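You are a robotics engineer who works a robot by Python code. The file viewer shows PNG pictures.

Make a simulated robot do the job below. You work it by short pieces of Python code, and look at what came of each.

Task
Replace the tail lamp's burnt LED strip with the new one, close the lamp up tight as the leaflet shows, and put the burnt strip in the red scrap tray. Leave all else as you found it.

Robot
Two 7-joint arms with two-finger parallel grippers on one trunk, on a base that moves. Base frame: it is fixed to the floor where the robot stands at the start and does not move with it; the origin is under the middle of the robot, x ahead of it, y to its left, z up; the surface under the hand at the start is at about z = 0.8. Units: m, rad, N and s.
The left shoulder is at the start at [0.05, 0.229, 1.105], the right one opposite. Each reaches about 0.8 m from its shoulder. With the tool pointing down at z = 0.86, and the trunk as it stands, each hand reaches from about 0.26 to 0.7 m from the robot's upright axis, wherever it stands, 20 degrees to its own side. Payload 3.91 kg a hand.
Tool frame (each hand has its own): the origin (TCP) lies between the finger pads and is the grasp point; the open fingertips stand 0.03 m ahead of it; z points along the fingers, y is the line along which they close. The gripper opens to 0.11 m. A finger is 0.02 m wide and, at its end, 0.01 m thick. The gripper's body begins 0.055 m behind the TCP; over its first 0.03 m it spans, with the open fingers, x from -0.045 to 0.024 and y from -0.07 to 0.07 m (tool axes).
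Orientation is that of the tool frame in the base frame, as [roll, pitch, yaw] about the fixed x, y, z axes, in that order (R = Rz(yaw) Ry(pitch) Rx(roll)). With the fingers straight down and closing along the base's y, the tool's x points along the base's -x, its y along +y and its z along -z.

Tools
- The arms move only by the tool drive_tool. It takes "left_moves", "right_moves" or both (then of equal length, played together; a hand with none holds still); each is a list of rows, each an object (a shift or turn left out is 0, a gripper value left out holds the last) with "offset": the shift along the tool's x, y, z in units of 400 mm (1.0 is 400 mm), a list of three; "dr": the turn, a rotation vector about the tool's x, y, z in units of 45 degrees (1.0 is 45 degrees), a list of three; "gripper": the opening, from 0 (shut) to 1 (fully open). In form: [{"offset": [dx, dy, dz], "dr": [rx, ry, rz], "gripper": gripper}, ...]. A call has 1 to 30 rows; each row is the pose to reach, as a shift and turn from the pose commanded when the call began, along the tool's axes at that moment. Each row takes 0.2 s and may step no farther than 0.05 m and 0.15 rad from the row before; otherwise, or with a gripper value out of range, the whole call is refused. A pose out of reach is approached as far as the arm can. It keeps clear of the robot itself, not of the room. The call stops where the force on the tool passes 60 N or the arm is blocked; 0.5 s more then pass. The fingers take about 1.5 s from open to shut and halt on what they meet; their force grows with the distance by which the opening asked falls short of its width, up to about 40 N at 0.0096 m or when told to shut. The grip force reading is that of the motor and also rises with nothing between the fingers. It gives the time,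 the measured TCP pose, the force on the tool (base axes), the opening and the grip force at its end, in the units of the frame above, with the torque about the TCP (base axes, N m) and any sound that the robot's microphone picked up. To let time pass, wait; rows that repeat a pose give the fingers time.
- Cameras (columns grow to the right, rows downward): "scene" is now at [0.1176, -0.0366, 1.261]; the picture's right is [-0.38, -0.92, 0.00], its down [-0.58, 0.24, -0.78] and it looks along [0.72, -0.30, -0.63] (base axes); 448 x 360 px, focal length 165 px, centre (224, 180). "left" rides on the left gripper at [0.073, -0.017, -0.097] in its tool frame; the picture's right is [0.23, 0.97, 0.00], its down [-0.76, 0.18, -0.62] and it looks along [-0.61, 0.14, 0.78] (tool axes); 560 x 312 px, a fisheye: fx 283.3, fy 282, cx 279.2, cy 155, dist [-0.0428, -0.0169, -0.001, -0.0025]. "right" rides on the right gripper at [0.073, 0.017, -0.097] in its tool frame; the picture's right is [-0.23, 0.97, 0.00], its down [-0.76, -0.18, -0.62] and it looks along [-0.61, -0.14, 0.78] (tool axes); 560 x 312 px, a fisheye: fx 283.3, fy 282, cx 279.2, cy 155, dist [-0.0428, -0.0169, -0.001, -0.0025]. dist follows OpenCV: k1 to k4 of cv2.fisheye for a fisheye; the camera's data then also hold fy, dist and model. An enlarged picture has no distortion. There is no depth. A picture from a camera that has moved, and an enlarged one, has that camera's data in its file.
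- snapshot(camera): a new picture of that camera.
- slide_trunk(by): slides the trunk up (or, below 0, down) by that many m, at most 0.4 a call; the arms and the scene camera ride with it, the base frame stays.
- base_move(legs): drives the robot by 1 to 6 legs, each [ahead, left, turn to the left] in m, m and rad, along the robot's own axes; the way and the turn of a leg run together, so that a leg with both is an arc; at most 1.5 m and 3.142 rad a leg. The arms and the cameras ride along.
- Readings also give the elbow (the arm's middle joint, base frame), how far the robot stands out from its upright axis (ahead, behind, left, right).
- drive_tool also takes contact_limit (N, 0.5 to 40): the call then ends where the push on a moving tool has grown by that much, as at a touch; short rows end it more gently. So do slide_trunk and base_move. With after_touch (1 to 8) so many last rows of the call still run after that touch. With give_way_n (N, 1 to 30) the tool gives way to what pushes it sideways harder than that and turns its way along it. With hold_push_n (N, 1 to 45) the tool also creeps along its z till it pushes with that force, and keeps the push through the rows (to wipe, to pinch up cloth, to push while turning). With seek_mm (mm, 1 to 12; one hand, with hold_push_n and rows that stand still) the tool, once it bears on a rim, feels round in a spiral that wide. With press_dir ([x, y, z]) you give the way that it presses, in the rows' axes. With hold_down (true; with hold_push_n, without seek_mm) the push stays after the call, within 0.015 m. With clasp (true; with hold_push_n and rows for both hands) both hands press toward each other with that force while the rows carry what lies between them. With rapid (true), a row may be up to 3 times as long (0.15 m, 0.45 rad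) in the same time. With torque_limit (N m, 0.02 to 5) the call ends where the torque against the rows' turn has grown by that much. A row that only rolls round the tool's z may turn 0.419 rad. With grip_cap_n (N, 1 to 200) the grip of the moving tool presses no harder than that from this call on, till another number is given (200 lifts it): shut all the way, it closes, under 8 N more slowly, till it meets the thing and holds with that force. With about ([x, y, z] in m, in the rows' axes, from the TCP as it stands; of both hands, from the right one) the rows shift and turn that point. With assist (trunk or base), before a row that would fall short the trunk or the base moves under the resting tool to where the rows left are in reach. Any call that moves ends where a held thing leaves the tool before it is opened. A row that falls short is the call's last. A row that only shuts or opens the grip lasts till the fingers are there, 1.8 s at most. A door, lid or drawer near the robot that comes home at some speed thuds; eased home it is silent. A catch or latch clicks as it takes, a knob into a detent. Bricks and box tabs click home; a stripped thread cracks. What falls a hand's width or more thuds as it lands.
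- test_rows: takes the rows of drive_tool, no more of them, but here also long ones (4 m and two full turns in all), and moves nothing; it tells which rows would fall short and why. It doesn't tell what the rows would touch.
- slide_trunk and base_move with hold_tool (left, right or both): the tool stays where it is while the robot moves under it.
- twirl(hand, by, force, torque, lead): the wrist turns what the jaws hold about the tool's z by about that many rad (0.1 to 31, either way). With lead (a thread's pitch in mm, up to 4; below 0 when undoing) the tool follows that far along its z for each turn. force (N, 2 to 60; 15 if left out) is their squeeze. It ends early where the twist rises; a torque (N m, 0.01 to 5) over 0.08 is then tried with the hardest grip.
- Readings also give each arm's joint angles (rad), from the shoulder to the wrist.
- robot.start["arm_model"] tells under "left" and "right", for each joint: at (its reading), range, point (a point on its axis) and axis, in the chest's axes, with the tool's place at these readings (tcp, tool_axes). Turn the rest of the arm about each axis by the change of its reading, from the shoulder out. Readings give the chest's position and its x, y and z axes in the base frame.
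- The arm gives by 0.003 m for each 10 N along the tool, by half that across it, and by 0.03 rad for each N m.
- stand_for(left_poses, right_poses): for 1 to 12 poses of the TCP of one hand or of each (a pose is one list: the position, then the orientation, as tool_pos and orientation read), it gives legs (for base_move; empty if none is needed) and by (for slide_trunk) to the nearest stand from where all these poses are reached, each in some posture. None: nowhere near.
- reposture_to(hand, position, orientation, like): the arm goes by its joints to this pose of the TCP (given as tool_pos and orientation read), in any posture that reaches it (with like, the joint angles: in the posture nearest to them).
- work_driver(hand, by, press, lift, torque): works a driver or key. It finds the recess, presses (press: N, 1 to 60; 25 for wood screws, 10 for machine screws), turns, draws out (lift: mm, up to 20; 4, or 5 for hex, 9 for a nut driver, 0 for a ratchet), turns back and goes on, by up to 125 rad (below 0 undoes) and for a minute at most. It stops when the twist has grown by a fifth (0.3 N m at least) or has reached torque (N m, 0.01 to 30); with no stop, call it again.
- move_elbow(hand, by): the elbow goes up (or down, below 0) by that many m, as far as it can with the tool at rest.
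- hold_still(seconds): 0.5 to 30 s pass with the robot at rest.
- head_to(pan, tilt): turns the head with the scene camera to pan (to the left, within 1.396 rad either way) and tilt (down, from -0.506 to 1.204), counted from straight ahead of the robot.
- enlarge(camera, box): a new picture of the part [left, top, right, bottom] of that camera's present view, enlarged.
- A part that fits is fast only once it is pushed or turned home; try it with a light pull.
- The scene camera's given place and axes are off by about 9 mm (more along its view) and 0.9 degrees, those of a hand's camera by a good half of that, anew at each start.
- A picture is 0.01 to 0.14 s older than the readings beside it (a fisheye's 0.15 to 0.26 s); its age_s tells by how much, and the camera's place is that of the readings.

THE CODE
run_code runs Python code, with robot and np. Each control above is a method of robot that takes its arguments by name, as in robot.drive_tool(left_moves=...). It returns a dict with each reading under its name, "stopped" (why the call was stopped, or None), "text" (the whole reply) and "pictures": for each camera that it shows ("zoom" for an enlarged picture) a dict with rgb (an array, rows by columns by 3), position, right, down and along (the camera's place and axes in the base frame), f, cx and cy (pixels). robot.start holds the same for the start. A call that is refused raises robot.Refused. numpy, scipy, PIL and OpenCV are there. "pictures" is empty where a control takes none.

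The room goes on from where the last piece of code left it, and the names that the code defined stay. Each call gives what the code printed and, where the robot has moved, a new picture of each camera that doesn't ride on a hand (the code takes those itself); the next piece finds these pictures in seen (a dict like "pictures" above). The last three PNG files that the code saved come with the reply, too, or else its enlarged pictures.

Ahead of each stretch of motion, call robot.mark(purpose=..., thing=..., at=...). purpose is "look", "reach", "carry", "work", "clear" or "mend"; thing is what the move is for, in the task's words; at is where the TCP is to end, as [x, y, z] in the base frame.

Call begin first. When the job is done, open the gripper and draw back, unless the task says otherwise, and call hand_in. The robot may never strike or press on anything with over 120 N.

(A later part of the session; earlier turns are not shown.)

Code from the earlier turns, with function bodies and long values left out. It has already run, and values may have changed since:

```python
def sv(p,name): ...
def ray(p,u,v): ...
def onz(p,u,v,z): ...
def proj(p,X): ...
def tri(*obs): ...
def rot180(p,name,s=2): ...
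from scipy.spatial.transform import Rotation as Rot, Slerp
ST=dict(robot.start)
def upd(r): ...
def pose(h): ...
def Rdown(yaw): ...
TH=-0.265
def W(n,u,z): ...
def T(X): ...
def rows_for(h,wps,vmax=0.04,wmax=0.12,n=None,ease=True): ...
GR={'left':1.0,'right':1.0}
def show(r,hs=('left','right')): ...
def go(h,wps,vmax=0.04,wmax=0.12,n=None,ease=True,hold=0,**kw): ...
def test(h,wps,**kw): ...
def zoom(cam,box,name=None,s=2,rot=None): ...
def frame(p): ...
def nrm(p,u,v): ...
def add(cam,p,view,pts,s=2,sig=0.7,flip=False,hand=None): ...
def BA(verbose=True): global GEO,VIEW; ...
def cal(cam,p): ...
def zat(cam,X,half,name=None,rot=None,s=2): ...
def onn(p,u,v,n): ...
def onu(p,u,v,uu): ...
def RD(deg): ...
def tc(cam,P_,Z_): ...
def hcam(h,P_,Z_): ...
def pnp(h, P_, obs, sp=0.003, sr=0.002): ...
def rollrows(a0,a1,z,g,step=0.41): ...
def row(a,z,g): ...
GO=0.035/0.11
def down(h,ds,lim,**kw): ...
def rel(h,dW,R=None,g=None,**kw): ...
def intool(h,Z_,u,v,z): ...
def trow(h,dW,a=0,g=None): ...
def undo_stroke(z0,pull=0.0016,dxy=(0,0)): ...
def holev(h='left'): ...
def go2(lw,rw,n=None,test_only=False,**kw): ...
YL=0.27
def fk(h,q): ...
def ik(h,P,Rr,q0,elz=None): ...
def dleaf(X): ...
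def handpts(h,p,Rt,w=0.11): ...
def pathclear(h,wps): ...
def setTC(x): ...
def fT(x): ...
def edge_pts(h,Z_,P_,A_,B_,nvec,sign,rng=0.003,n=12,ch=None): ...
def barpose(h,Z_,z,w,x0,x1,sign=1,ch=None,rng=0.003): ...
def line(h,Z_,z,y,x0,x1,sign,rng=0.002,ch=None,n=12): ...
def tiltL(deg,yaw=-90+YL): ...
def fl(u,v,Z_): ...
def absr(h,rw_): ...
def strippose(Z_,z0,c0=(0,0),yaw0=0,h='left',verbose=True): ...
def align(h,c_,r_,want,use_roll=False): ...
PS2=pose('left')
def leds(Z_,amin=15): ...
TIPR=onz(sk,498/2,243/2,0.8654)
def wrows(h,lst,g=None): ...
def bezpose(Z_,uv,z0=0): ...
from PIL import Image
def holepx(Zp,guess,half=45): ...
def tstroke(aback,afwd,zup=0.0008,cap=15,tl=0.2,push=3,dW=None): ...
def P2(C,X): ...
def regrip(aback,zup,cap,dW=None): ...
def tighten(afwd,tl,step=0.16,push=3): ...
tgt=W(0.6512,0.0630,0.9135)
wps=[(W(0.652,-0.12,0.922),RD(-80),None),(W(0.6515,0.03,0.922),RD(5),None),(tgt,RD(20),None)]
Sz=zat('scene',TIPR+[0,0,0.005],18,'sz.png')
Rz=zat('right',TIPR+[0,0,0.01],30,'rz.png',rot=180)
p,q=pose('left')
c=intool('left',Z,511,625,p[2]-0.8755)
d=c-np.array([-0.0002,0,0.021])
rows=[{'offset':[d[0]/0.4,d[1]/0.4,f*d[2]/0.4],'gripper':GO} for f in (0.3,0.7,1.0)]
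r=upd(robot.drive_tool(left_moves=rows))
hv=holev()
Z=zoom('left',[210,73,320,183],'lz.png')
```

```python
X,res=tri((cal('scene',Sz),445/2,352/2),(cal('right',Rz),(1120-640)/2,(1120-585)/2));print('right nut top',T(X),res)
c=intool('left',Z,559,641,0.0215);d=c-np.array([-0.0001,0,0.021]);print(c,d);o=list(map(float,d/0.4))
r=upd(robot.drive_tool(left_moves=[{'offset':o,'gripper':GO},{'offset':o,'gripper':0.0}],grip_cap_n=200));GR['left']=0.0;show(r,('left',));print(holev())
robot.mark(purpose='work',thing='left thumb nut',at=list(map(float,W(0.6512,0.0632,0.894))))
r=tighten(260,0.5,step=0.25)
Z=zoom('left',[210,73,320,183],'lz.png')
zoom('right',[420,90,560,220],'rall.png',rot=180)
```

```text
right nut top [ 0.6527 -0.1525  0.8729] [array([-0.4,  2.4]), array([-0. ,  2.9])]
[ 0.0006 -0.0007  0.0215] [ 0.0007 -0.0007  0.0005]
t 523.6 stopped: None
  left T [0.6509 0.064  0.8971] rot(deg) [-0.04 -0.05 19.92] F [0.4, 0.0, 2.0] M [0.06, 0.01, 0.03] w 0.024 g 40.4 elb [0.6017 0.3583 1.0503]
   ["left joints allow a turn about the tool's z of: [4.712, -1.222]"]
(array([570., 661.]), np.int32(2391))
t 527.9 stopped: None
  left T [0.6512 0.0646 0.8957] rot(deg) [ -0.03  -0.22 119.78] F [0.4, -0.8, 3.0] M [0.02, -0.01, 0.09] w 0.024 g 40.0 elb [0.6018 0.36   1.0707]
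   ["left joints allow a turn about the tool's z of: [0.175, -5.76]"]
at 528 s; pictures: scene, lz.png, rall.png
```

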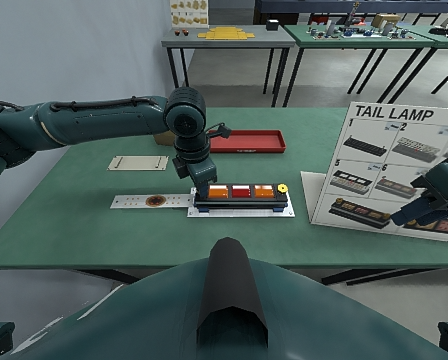

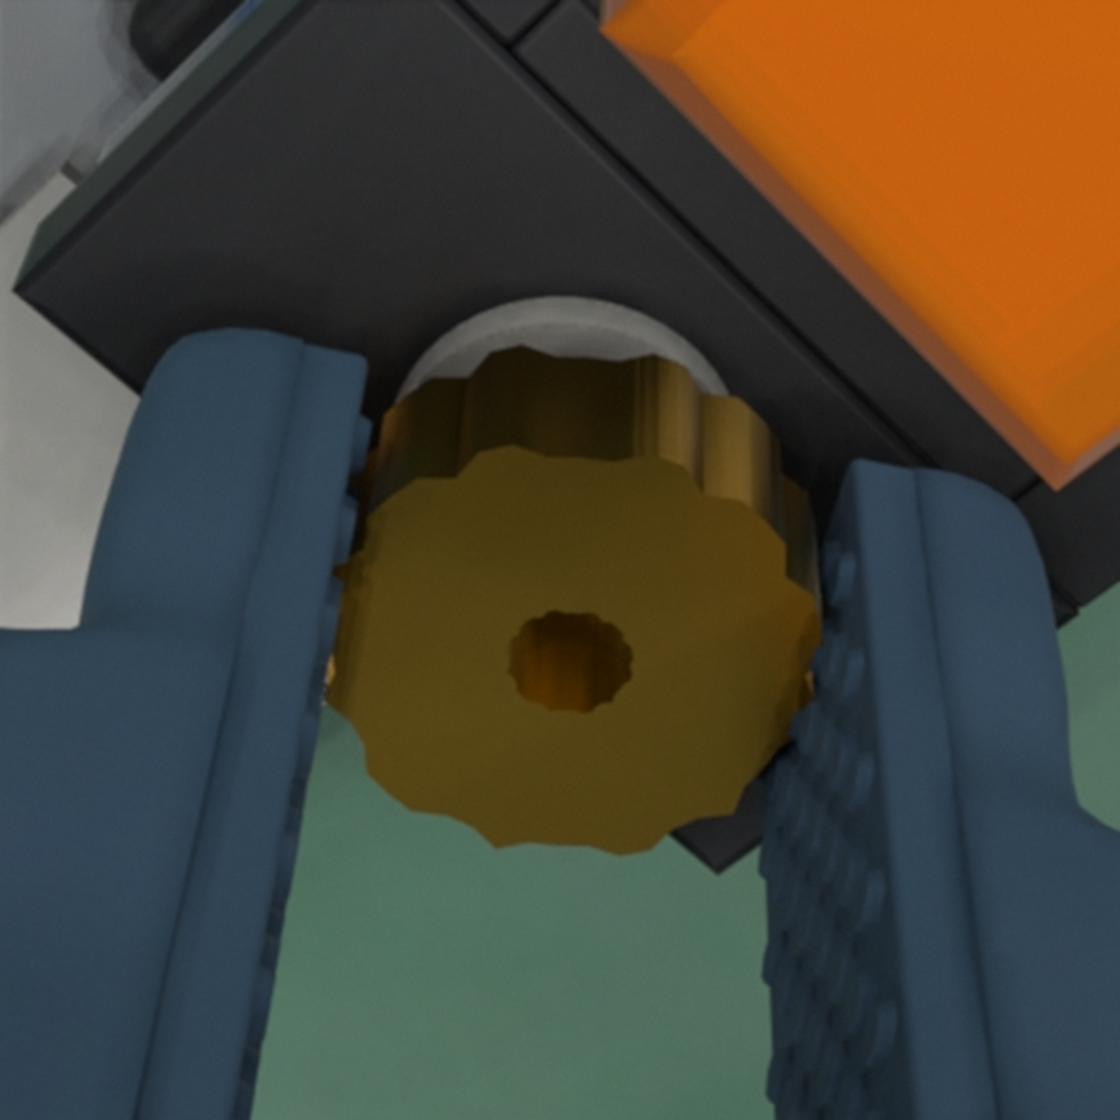

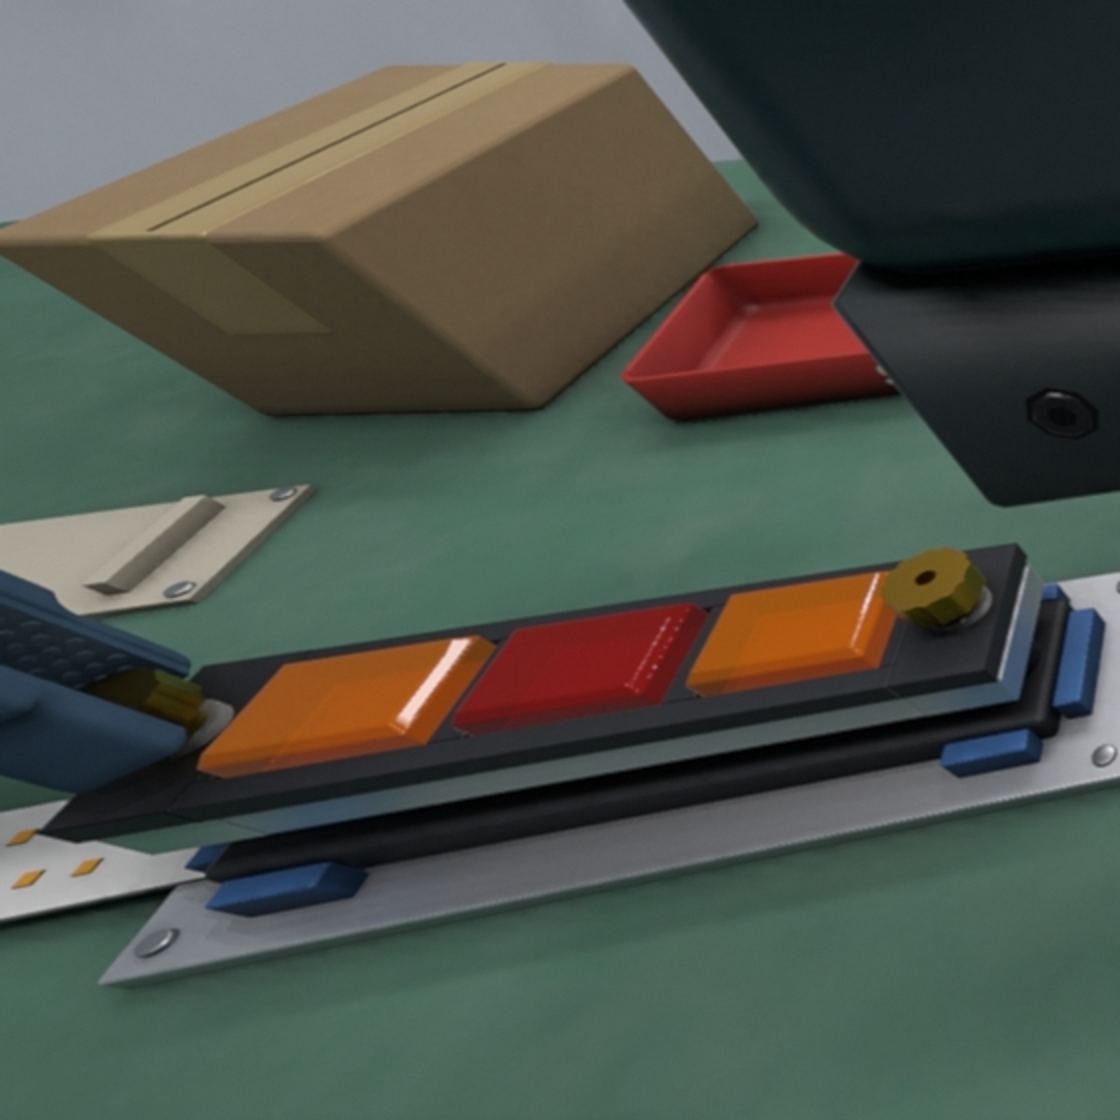

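```python
regrip(300,0.0010,200)
r=tighten(300,0.5,step=0.2)
Z=zoom('left',[210,73,320,183],'lz.png')
zoom('right',[420,90,560,220],'rall.png',rot=180)
```

```text
t 532.6 stopped: None
  left T [0.6513 0.0641 0.8956] rot(deg) [ 0.09  0.02 60.14] F [0.0, 0.7, -0.2] M [0.0, -0.02, 0.05] w 0.0249 g 39.8 elb [0.5988 0.3545 1.036 ]
   ["left joints allow a turn about the tool's z of: [5.411, -0.524]"]
   hole (array([569., 661.]), np.int32(1810))
t 538.5 stopped: None
  left T [0.6519 0.0631 0.8943] rot(deg) [ -0.22   0.17 120.01] F [-0.6, -0.4, 3.4] M [0.01, 0.03, 0.18] w 0.0248 g 39.9 elb [0.602  0.359  1.0676]
   ["left joints allow a turn about the tool's z of: [0.175, -5.76]"]
at 538 s; pictures: scene, lz.png, rall.png
```

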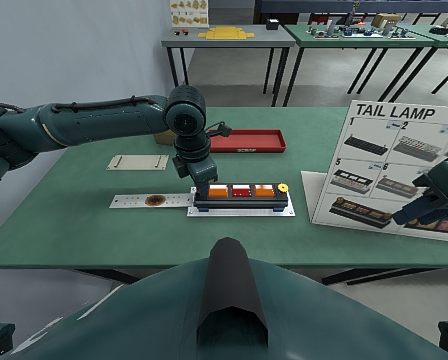

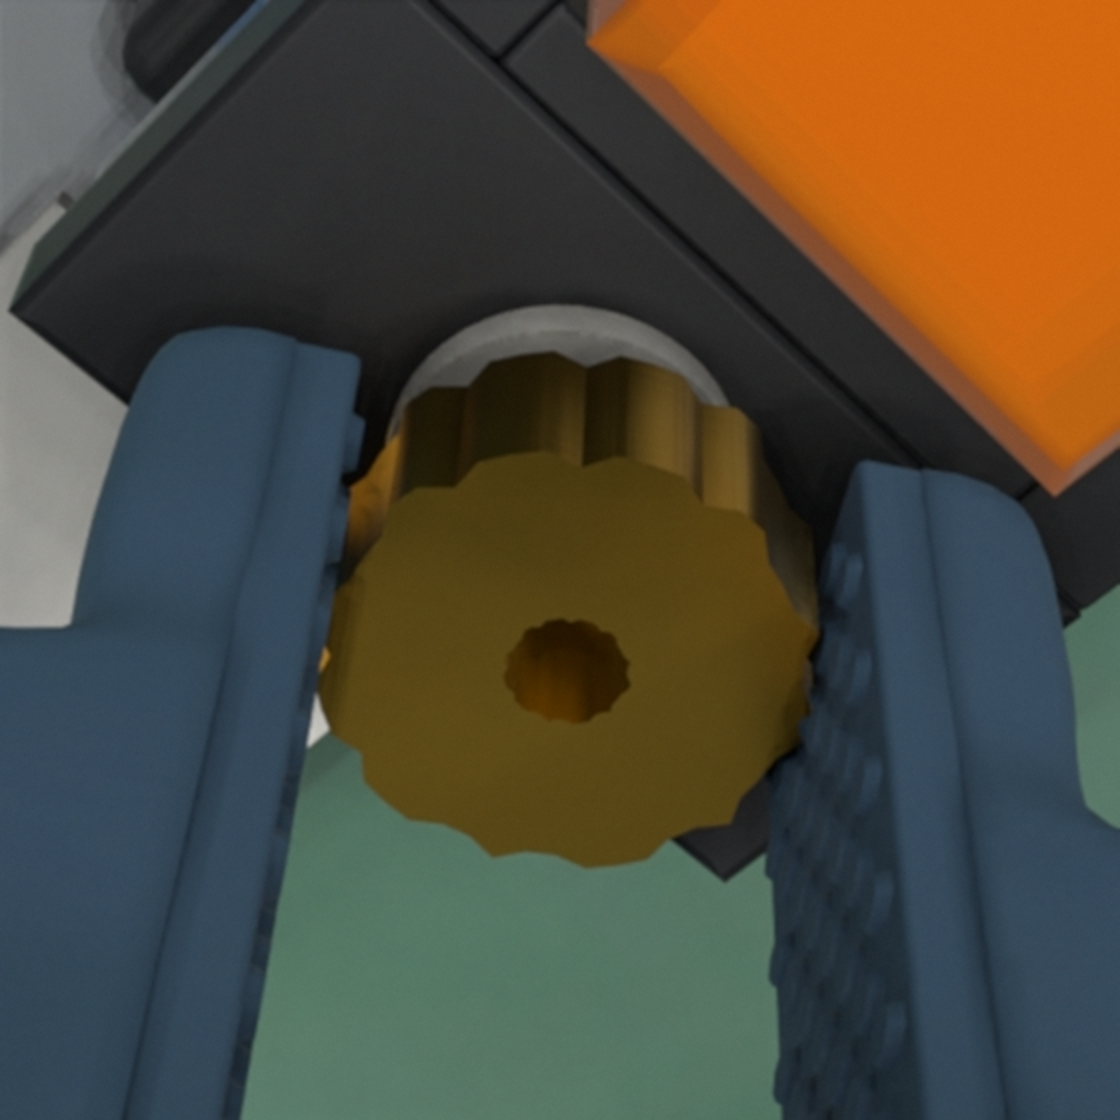

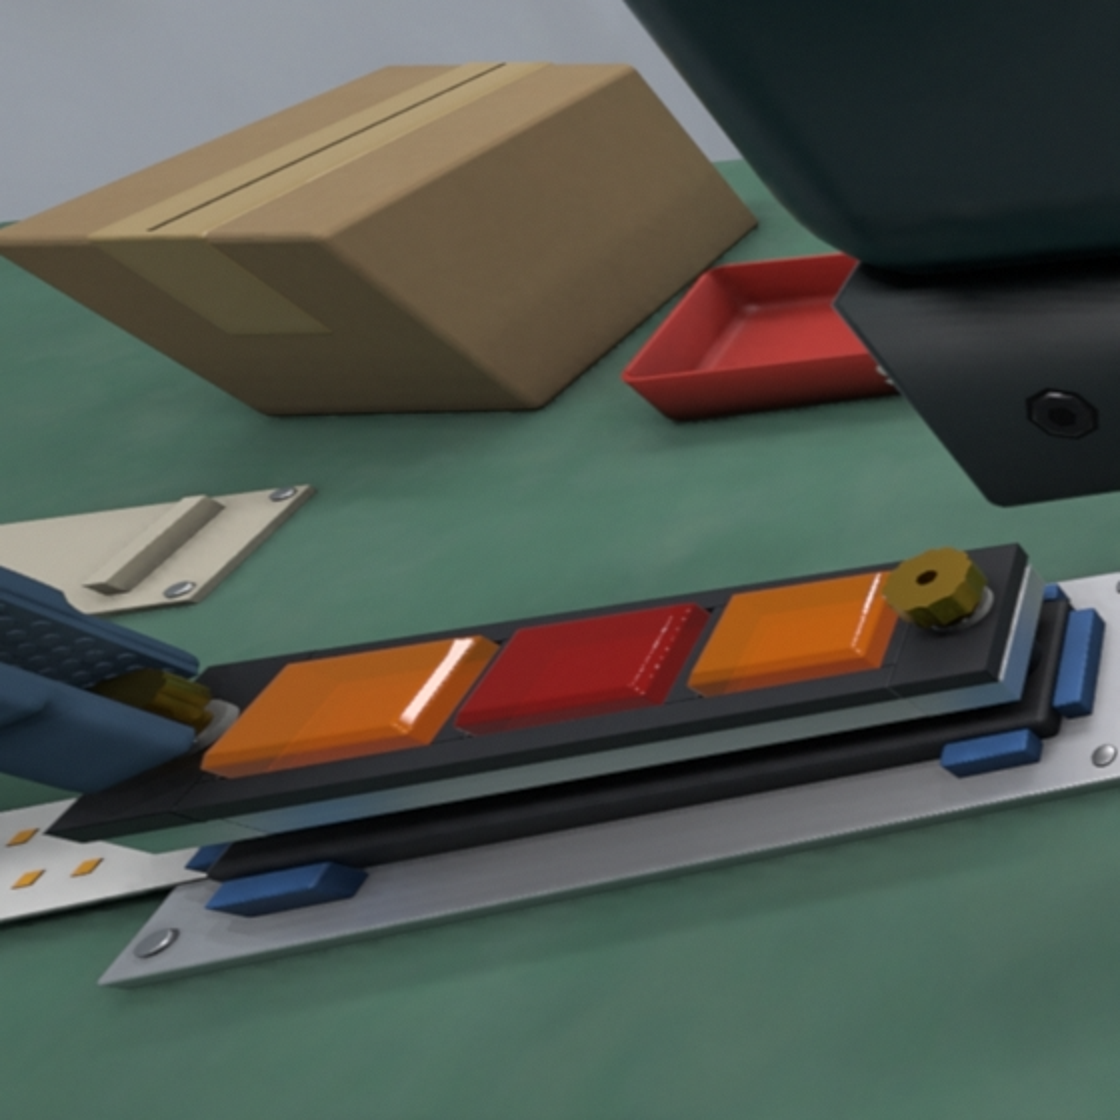

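```python
regrip(240,0.0012,200)
Z0=zoom('left',[210,73,320,183],'lz0.png')
r=tighten(195,0.5,step=0.12)
Z=zoom('left',[210,73,320,183],'lz.png')
zoom('right',[420,90,560,220],'rall.png',rot=180)
```

```text
t 542.2 stopped: None
  left T [0.6518 0.063  0.8944] rot(deg) [0.06 0.1  0.08] F [-0.5, 0.7, 1.2] M [-0.02, 0.01, 0.05] w 0.0238 g 40.4 elb [0.6001 0.3564 1.0366]
   ["left joints allow a turn about the tool's z of: [4.363, -1.571]"]
   hole (array([569., 665.]), np.int32(2389))
t 546.0 stopped: stopped in row 15 (left hand): the torque grew by the amount asked; the commanded pose is now the measured one
  left T [0.6519 0.0635 0.8947] rot(deg) [  0.07   0.   -85.52] F [0.9, 0.2, 0.0] M [-0.01, -0.03, -0.02] w 0.0234 g 39.3 elb [0.6043 0.3564 1.0474]
   ["left joints allow a turn about the tool's z of: [2.967, -2.967]", 'stopped in row 15 (left hand): the torque grew by the amount asked; the commanded pose is now the measured one']
at 546 s; pictures: scene, lz0.png, lz.png, rall.png
```

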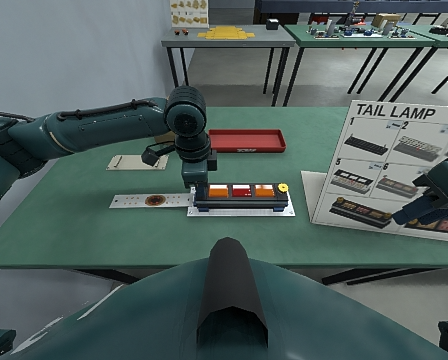

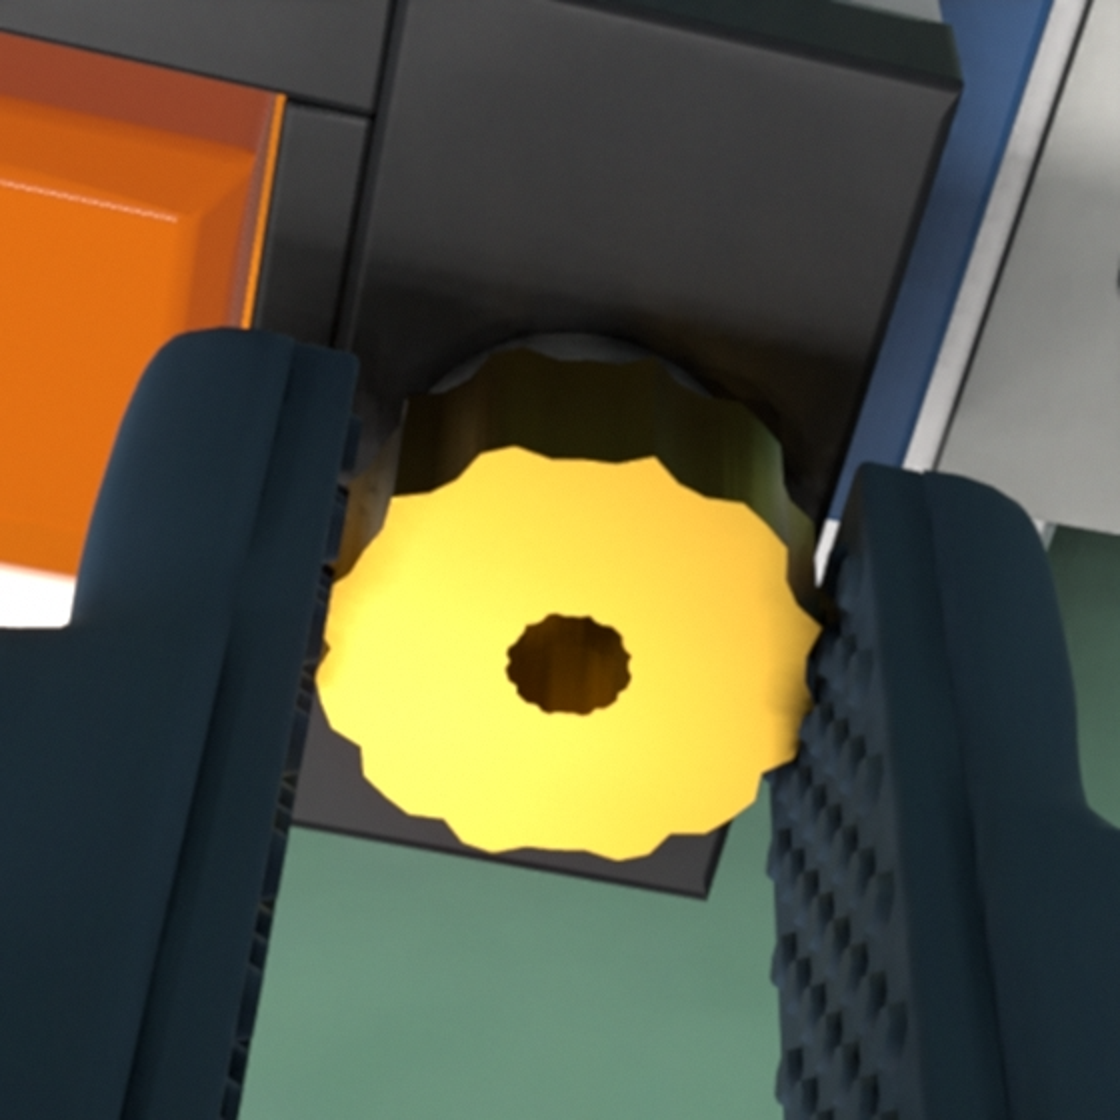

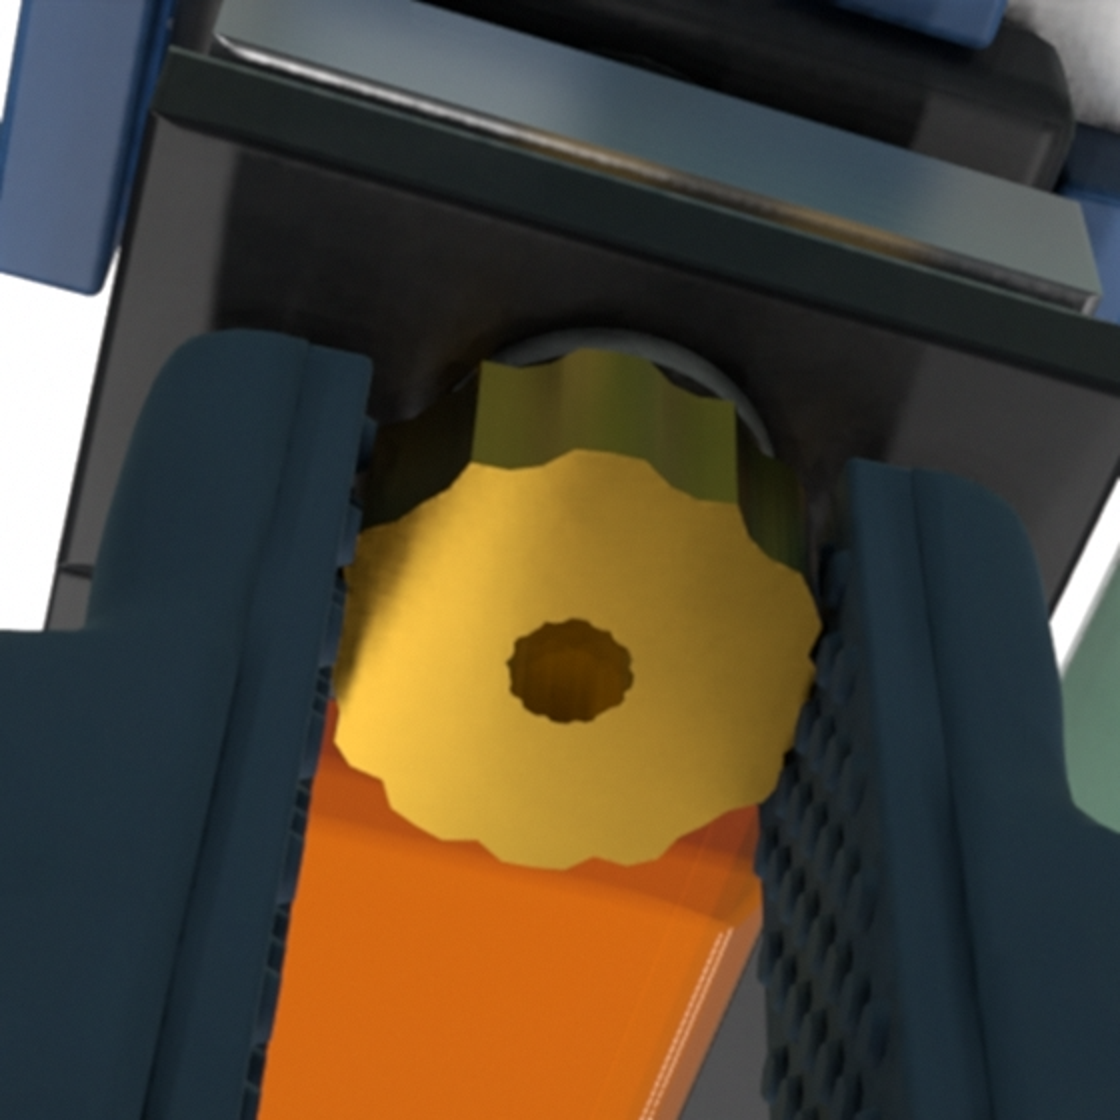

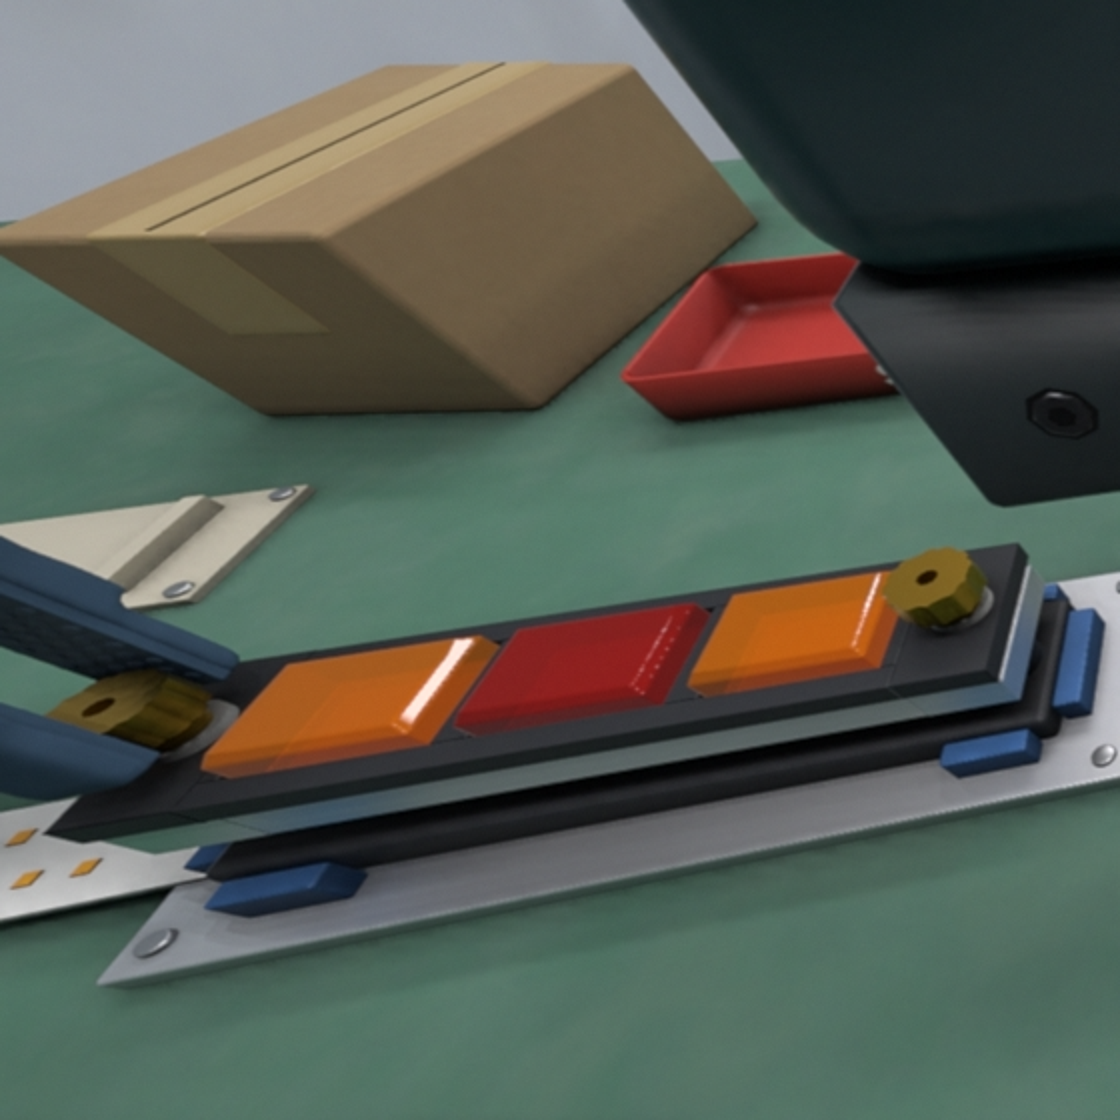

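```python
St=zoom('scene',[195,112,300,172],'st.png')
Sb=zoom('scene',[100,170,205,230],'sb.png')
Sl=zoom('scene',[300,95,448,245],'sl.png')
print(T(PS2[0]),np.degrees((PS2[1]*Rdown(TH).inv()).as_rotvec()),YL)
```

```text
[0.6509 0.2131 0.831 ] [ -1.7027  -0.8659 -89.6386] 0.27
at 546 s; pictures: st.png, sb.png, sl.png
```

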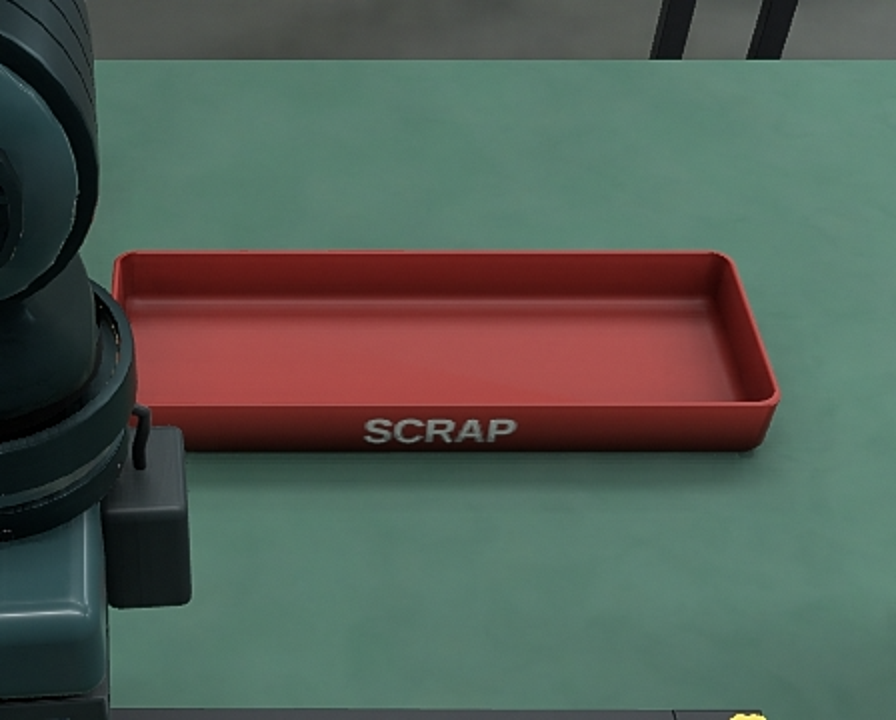

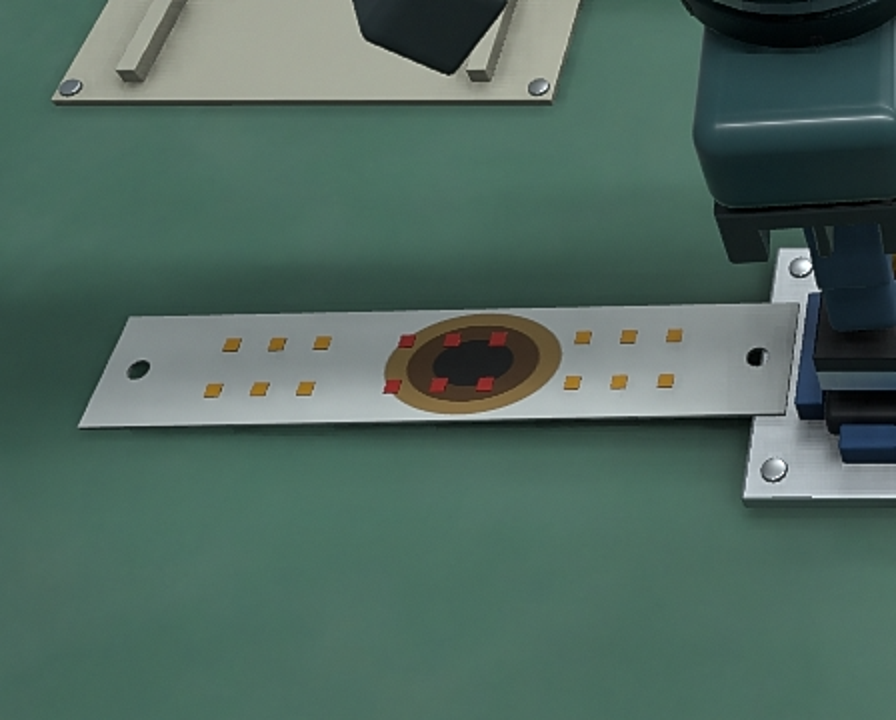

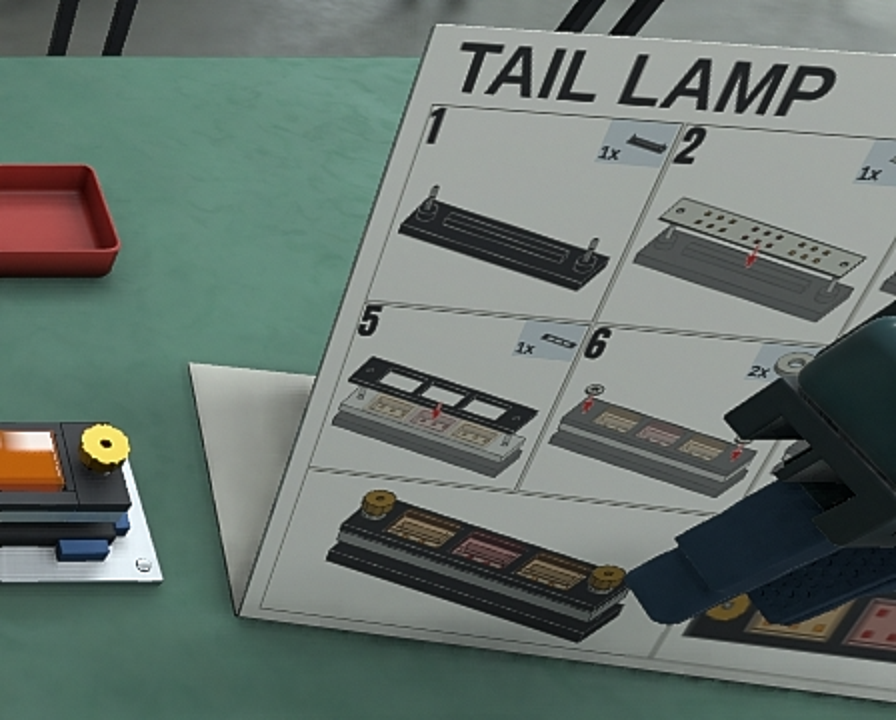

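```python
Ct=cal('scene',St);Cb=cal('scene',Sb)
for nm,(u,v),z in [('front bottom',(440,451),0.7997),('FR bottom',(760,449),0.7997)]: print(nm,T(onz(Ct,u/2,v/2,z)))
nf=T(onz(Ct,220,451/2,0.7997))[0]
print('rim front',T(onn(Ct,220,405/2,nf-0.002)))
for z in (0.825,0.83):
    print(z,[T(onz(Ct,u/2,v/2,z)) for u,v in [(113,251),(730,252),(781,403),(440,405)]])
print('floor back',T(onz(Ct,220,303/2,0.803)))
print('strip',[T(onz(Cb,u/2,v/2,z)) for u,v,z in [(129,317,0.802),(79,427,0.802),(798,303,0.809),(785,413,0.809)]])
def tp(n,u,z,R):
    p0,r0=pose('left')
    mid=W(0.75,0.05,0.95)
    rows=[]
    for P_ in (mid,W(n,u,z+0.05),W(n,u,z)):
        rows.append({'offset':list(map(float,r0.inv().apply(P_-p0)/0.4)),'dr':list(map(float,(r0.inv()*R).as_rotvec()/(np.pi/4)))})
    print((n,u,z),robot.test_rows(left_moves=rows)['text'])
tp(0.912,-0.082,0.833,RD(-90))
tp(0.90,-0.07,0.833,RD(-90))
tp(0.90,-0.02,0.833,RD(-90))
R=RD(-90);print(robot.stand_for(left_poses=[list(map(float,W(0.912,-0.082,z)))+list(map(float,R.as_euler('xyz'))) for z in (0.833,0.89)])['text'])
print(ST['stands out'],ST['chest position'],ST['trunk travel left (down, up)'])
```

```text
front bottom [ 0.8646 -0.0814  0.7997]
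FR bottom [ 0.8666 -0.2229  0.7997]
rim front [ 0.8626 -0.0781  0.8278]
0.825 [array([0.9745, 0.0678, 0.825 ]), array([ 0.9753, -0.2253,  0.825 ]), array([ 0.8679, -0.2249,  0.825 ]), array([ 0.8659, -0.0787,  0.825 ])]
0.83 [array([0.9674, 0.067 , 0.83  ]), array([ 0.9681, -0.2224,  0.83  ]), array([ 0.8621, -0.2221,  0.83  ]), array([ 0.8601, -0.0777,  0.83  ])]
floor back [ 0.9649 -0.0891  0.803 ]
strip [array([0.6732, 0.3345, 0.802 ]), array([0.6293, 0.3335, 0.802 ]), array([0.6756, 0.095 , 0.809 ]), array([0.6318, 0.0942, 0.809 ])]
(0.912, -0.082, 0.833) left hand would fall short: row 2, 3 (row 2: joint 2 at its end (1 is at the shoulder); short by 0.057 m and 0.0 rad; no clear posture reaches the last pose from here; it does with the base 0.2 m ahead and 0.0 to the left; with assist the robot looks for a place from which the rows are in reach)
(0.9, -0.07, 0.833) left hand would fall short: row 2, 3 (row 2: joint 2 at its end (1 is at the shoulder); short by 0.041 m and 0.0 rad; no clear posture reaches the last pose from here; it does with the base 0.1 m ahead and 0.0 to the left; with assist the robot looks for a place from which the rows are in reach)
(0.9, -0.02, 0.833) left hand would fall short: row 2, 3 (row 2: the arm is stretched; short by 0.018 m and 0.0 rad; no clear posture reaches the last pose from here; it does with the base 0.1 m ahead and 0.0 to the left; it does with the tool turned by [-0.14, -0.506, 0.0] rad about the base axes; with assist the robot looks for a place from which the rows are in reach)
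legs: [[0.0, -0.225, 0.0], [0.0, 0.0, -0.524]]
by: 0.0
[0.435, 0.295, 0.416, 0.603] [0.2655, -0.0705, 1.1023] [-0.322, 0.181]
at 546 s; pictures: scene
```

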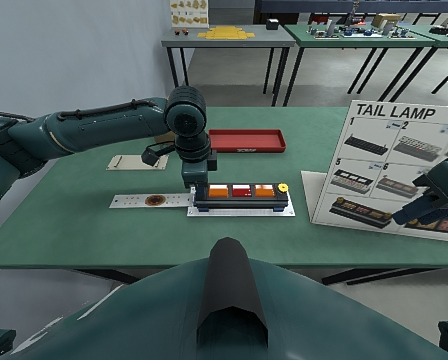

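```python
ax=np.array([*ST['robot x, y, heading'][:2],0]);print(T(ax),ST['robot x, y, heading'])
def tp2(deg,n,u,z):
    Rz_=Rot.from_euler('z',np.radians(deg));p0,r0=pose('left')
    R=Rz_*RD(-90);rows=[]
    for P_ in (W(0.75,0.05,0.95),W(n,u,z+0.06),W(n,u,z)):
        Pq=ax+Rz_.apply(P_-ax)
        rows.append({'offset':list(map(float,r0.inv().apply(Pq-p0)/0.4)),'dr':list(map(float,(r0.inv()*R).as_rotvec()/(np.pi/4)))})
    print(deg,(n,u,z),robot.test_rows(left_moves=rows)['text'][:160])
for deg in (10,13,16,20): tp2(deg,0.915,-0.078,0.833)
s=robot.snapshot(camera='scene')['pictures']['scene'];Cs=cal('scene',s)
for z in (1.1,1.0,0.9):
    print(z,[ (np.round(np.hypot(*(T(onz(Cs,u/3,v/3,z))-T(ax))[:2]),3),np.round(np.degrees(np.arctan2(*(T(onz(Cs,u/3,v/3,z))-T(ax))[1::-1])))) for u,v in [(620,775),(500,815),(400,870),(250,975)]])
pr,qr=pose('right')
for deg in (0,5,10,16):
    Rz_=Rot.from_euler('z',-np.radians(deg));pp=ax+Rz_.apply(pr-ax)
    print(deg,T(pp),round(min(dleaf(x) for x in handpts('right',pp,Rz_*qr,0.035)),3),T(ax+Rz_.apply(np.array(ST['right_elbow'])-ax)))
Image.fromarray(robot.snapshot(camera='right')['pictures']['right']['rgb']).resize((1120,624)).rotate(180).save('r.png')
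Image.fromarray(robot.start['pictures']['scene']['rgb']).resize((1120,900)).save('s0.png')
```

```text
[0.2741 0.0039 0.    ] [0.2656, -0.068, -0.266]
10 (0.915, -0.078, 0.833) left hand would fall short: row 2, 3 (row 2: the arm is stretched; short by 0.016 m and 0.0 rad; no clear posture reaches the last pose from here; it does with 
13 (0.915, -0.078, 0.833) left hand would fall short: row 2, 3 (row 2: the arm is stretched; short by 0.004 m and 0.0 rad; no clear posture reaches the last pose from here; it does with 
16 (0.915, -0.078, 0.833) every row is in reach
20 (0.915, -0.078, 0.833) every row is in reach
1.1 [(np.float64(0.157), np.float64(4.0)), (np.float64(0.153), np.float64(14.0)), (np.float64(0.149), np.float64(22.0)), (np.float64(0.145), np.float64(33.0))]
1.0 [(np.float64(0.18), np.float64(7.0)), (np.float64(0.177), np.float64(23.0)), (np.float64(0.177), np.float64(35.0)), (np.float64(0.184), np.float64(52.0))]
0.9 [(np.float64(0.203), np.float64(9.0)), (np.float64(0.204), np.float64(29.0)), (np.float64(0.212), np.float64(44.0)), (np.float64(0.234), np.float64(63.0))]
0 [ 0.5314 -0.3344  0.9738] 0.092 [ 0.3129 -0.5387  1.1122]
5 [ 0.501  -0.3555  0.9738] 0.118 [ 0.2655 -0.5401  1.1122]
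10 [ 0.4688 -0.3739  0.9738] 0.144 [ 0.2181 -0.5372  1.1122]
16 [ 0.4282 -0.3922  0.9738] 0.174 [ 0.1618 -0.5284  1.1122]
at 546 s; pictures: scene, r.png, s0.png
```

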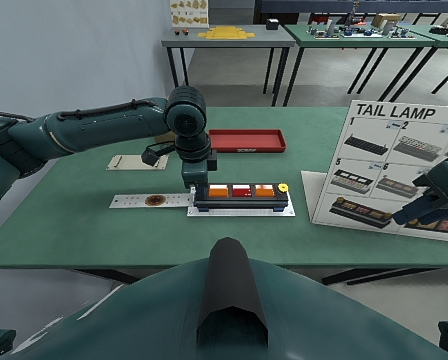

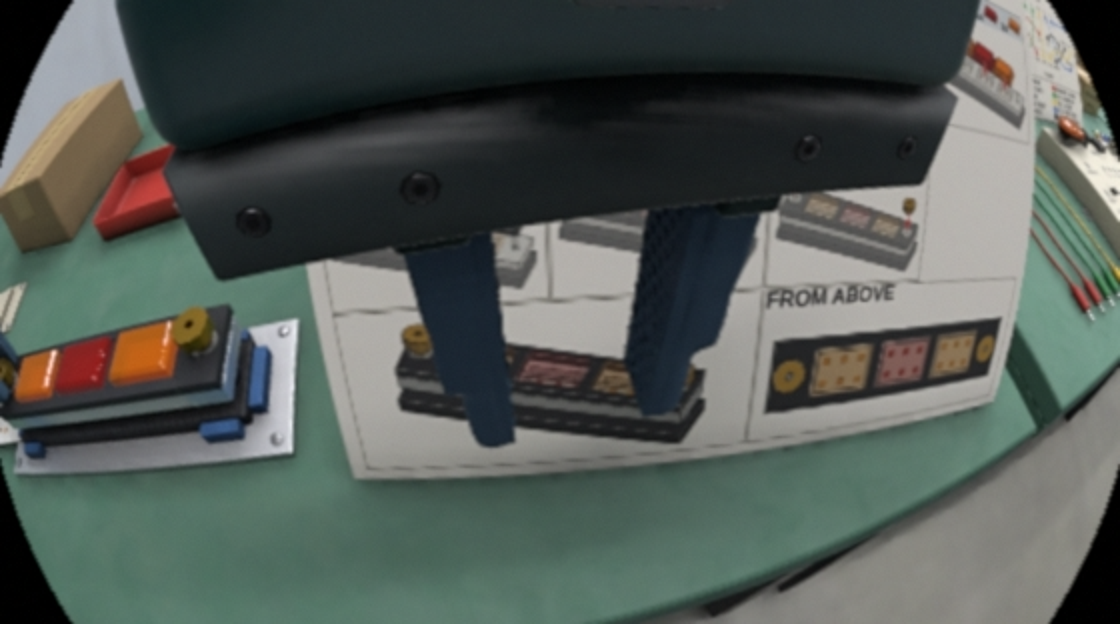

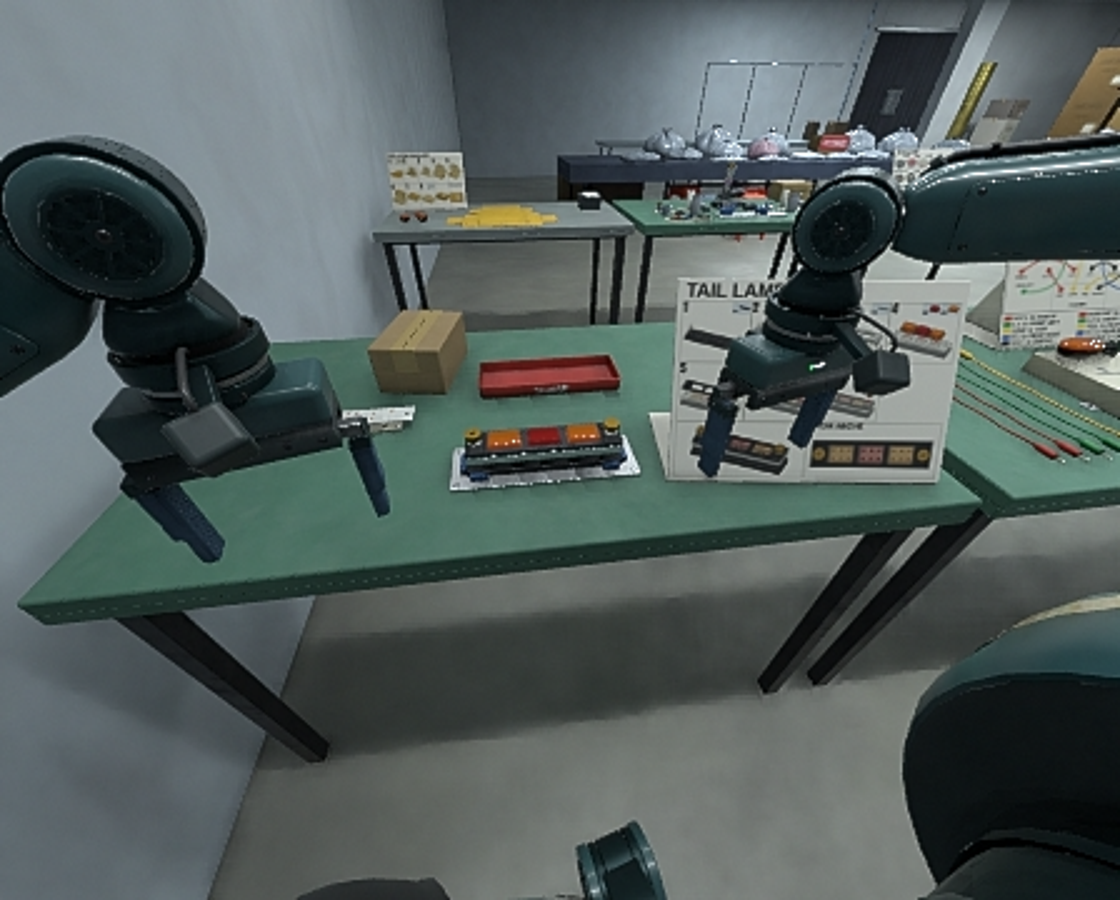

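```python
p,q=pose('left')
G56=0.056/0.11
robot.mark(purpose='clear',thing='left thumb nut',at=list(map(float,p+[0,0,0.018])))
r=upd(robot.drive_tool(left_moves=[row(0,0,GO),row(0,-0.008,0.38),row(0,-0.019,0.42)]));GR['left']=0.42;show(r,('left',))
print('tool z',T(PS2[1].apply([0,0,1])),'tool x',T(PS2[1].apply([1,0,0])))
robot.mark(purpose='reach',thing='burnt LED strip',at=list(map(float,W(0.652,0.214,0.831))))
r=go('left',[(W(0.652,0.11,0.918),None,G56),(W(0.652,0.19,0.895),PS2[1],G56),(W(0.652,0.214,0.862),PS2[1],G56)],vmax=0.028)
Zs=zoom('left',[160,0,440,200],'lz.png')
p,q=pose('left')
c_,r_=strippose(Zs,p[2]-0.806)
print(T(p+q.apply(c_)))
Sz=zoom('scene',[180,170,305,230],'sz.png')
zoom('right',[420,90,560,220],'rall.png',rot=180)
```

```text
t 547.3 stopped: None
  left T [0.6512 0.0635 0.9124] rot(deg) [  0.07   0.   -85.52] F [-1.1, 0.3, 0.5] M [-0.03, 0.0, -0.05] w 0.0457 g 0.0 elb [0.6027 0.361  1.0532]
   ["left joints allow a turn about the tool's z of: [2.967, -2.967]"]
tool z [-0.0014 -0.03   -0.9995] tool x [-0.0062  0.9995 -0.03  ]
t 549.2 stopped: None
  left T [0.6507 0.2137 0.8616] rot(deg) [ -1.82  -1.17 -89.46] F [-0.4, 0.4, 0.0] M [0.0, 0.0, 0.0] w 0.0558 g 0.0 elb [0.4985 0.4788 1.0463]
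   ["left joints allow a turn about the tool's z of: [2.443, -3.491]"]
strip in tool [0.0044 0.0004 0.0569] rot deg [-0.18  0.16 -0.01] n 16 rms px 0.23
[0.6511 0.2161 0.8045]
at 549 s; pictures: scene, lz.png, sz.png, rall.png
```

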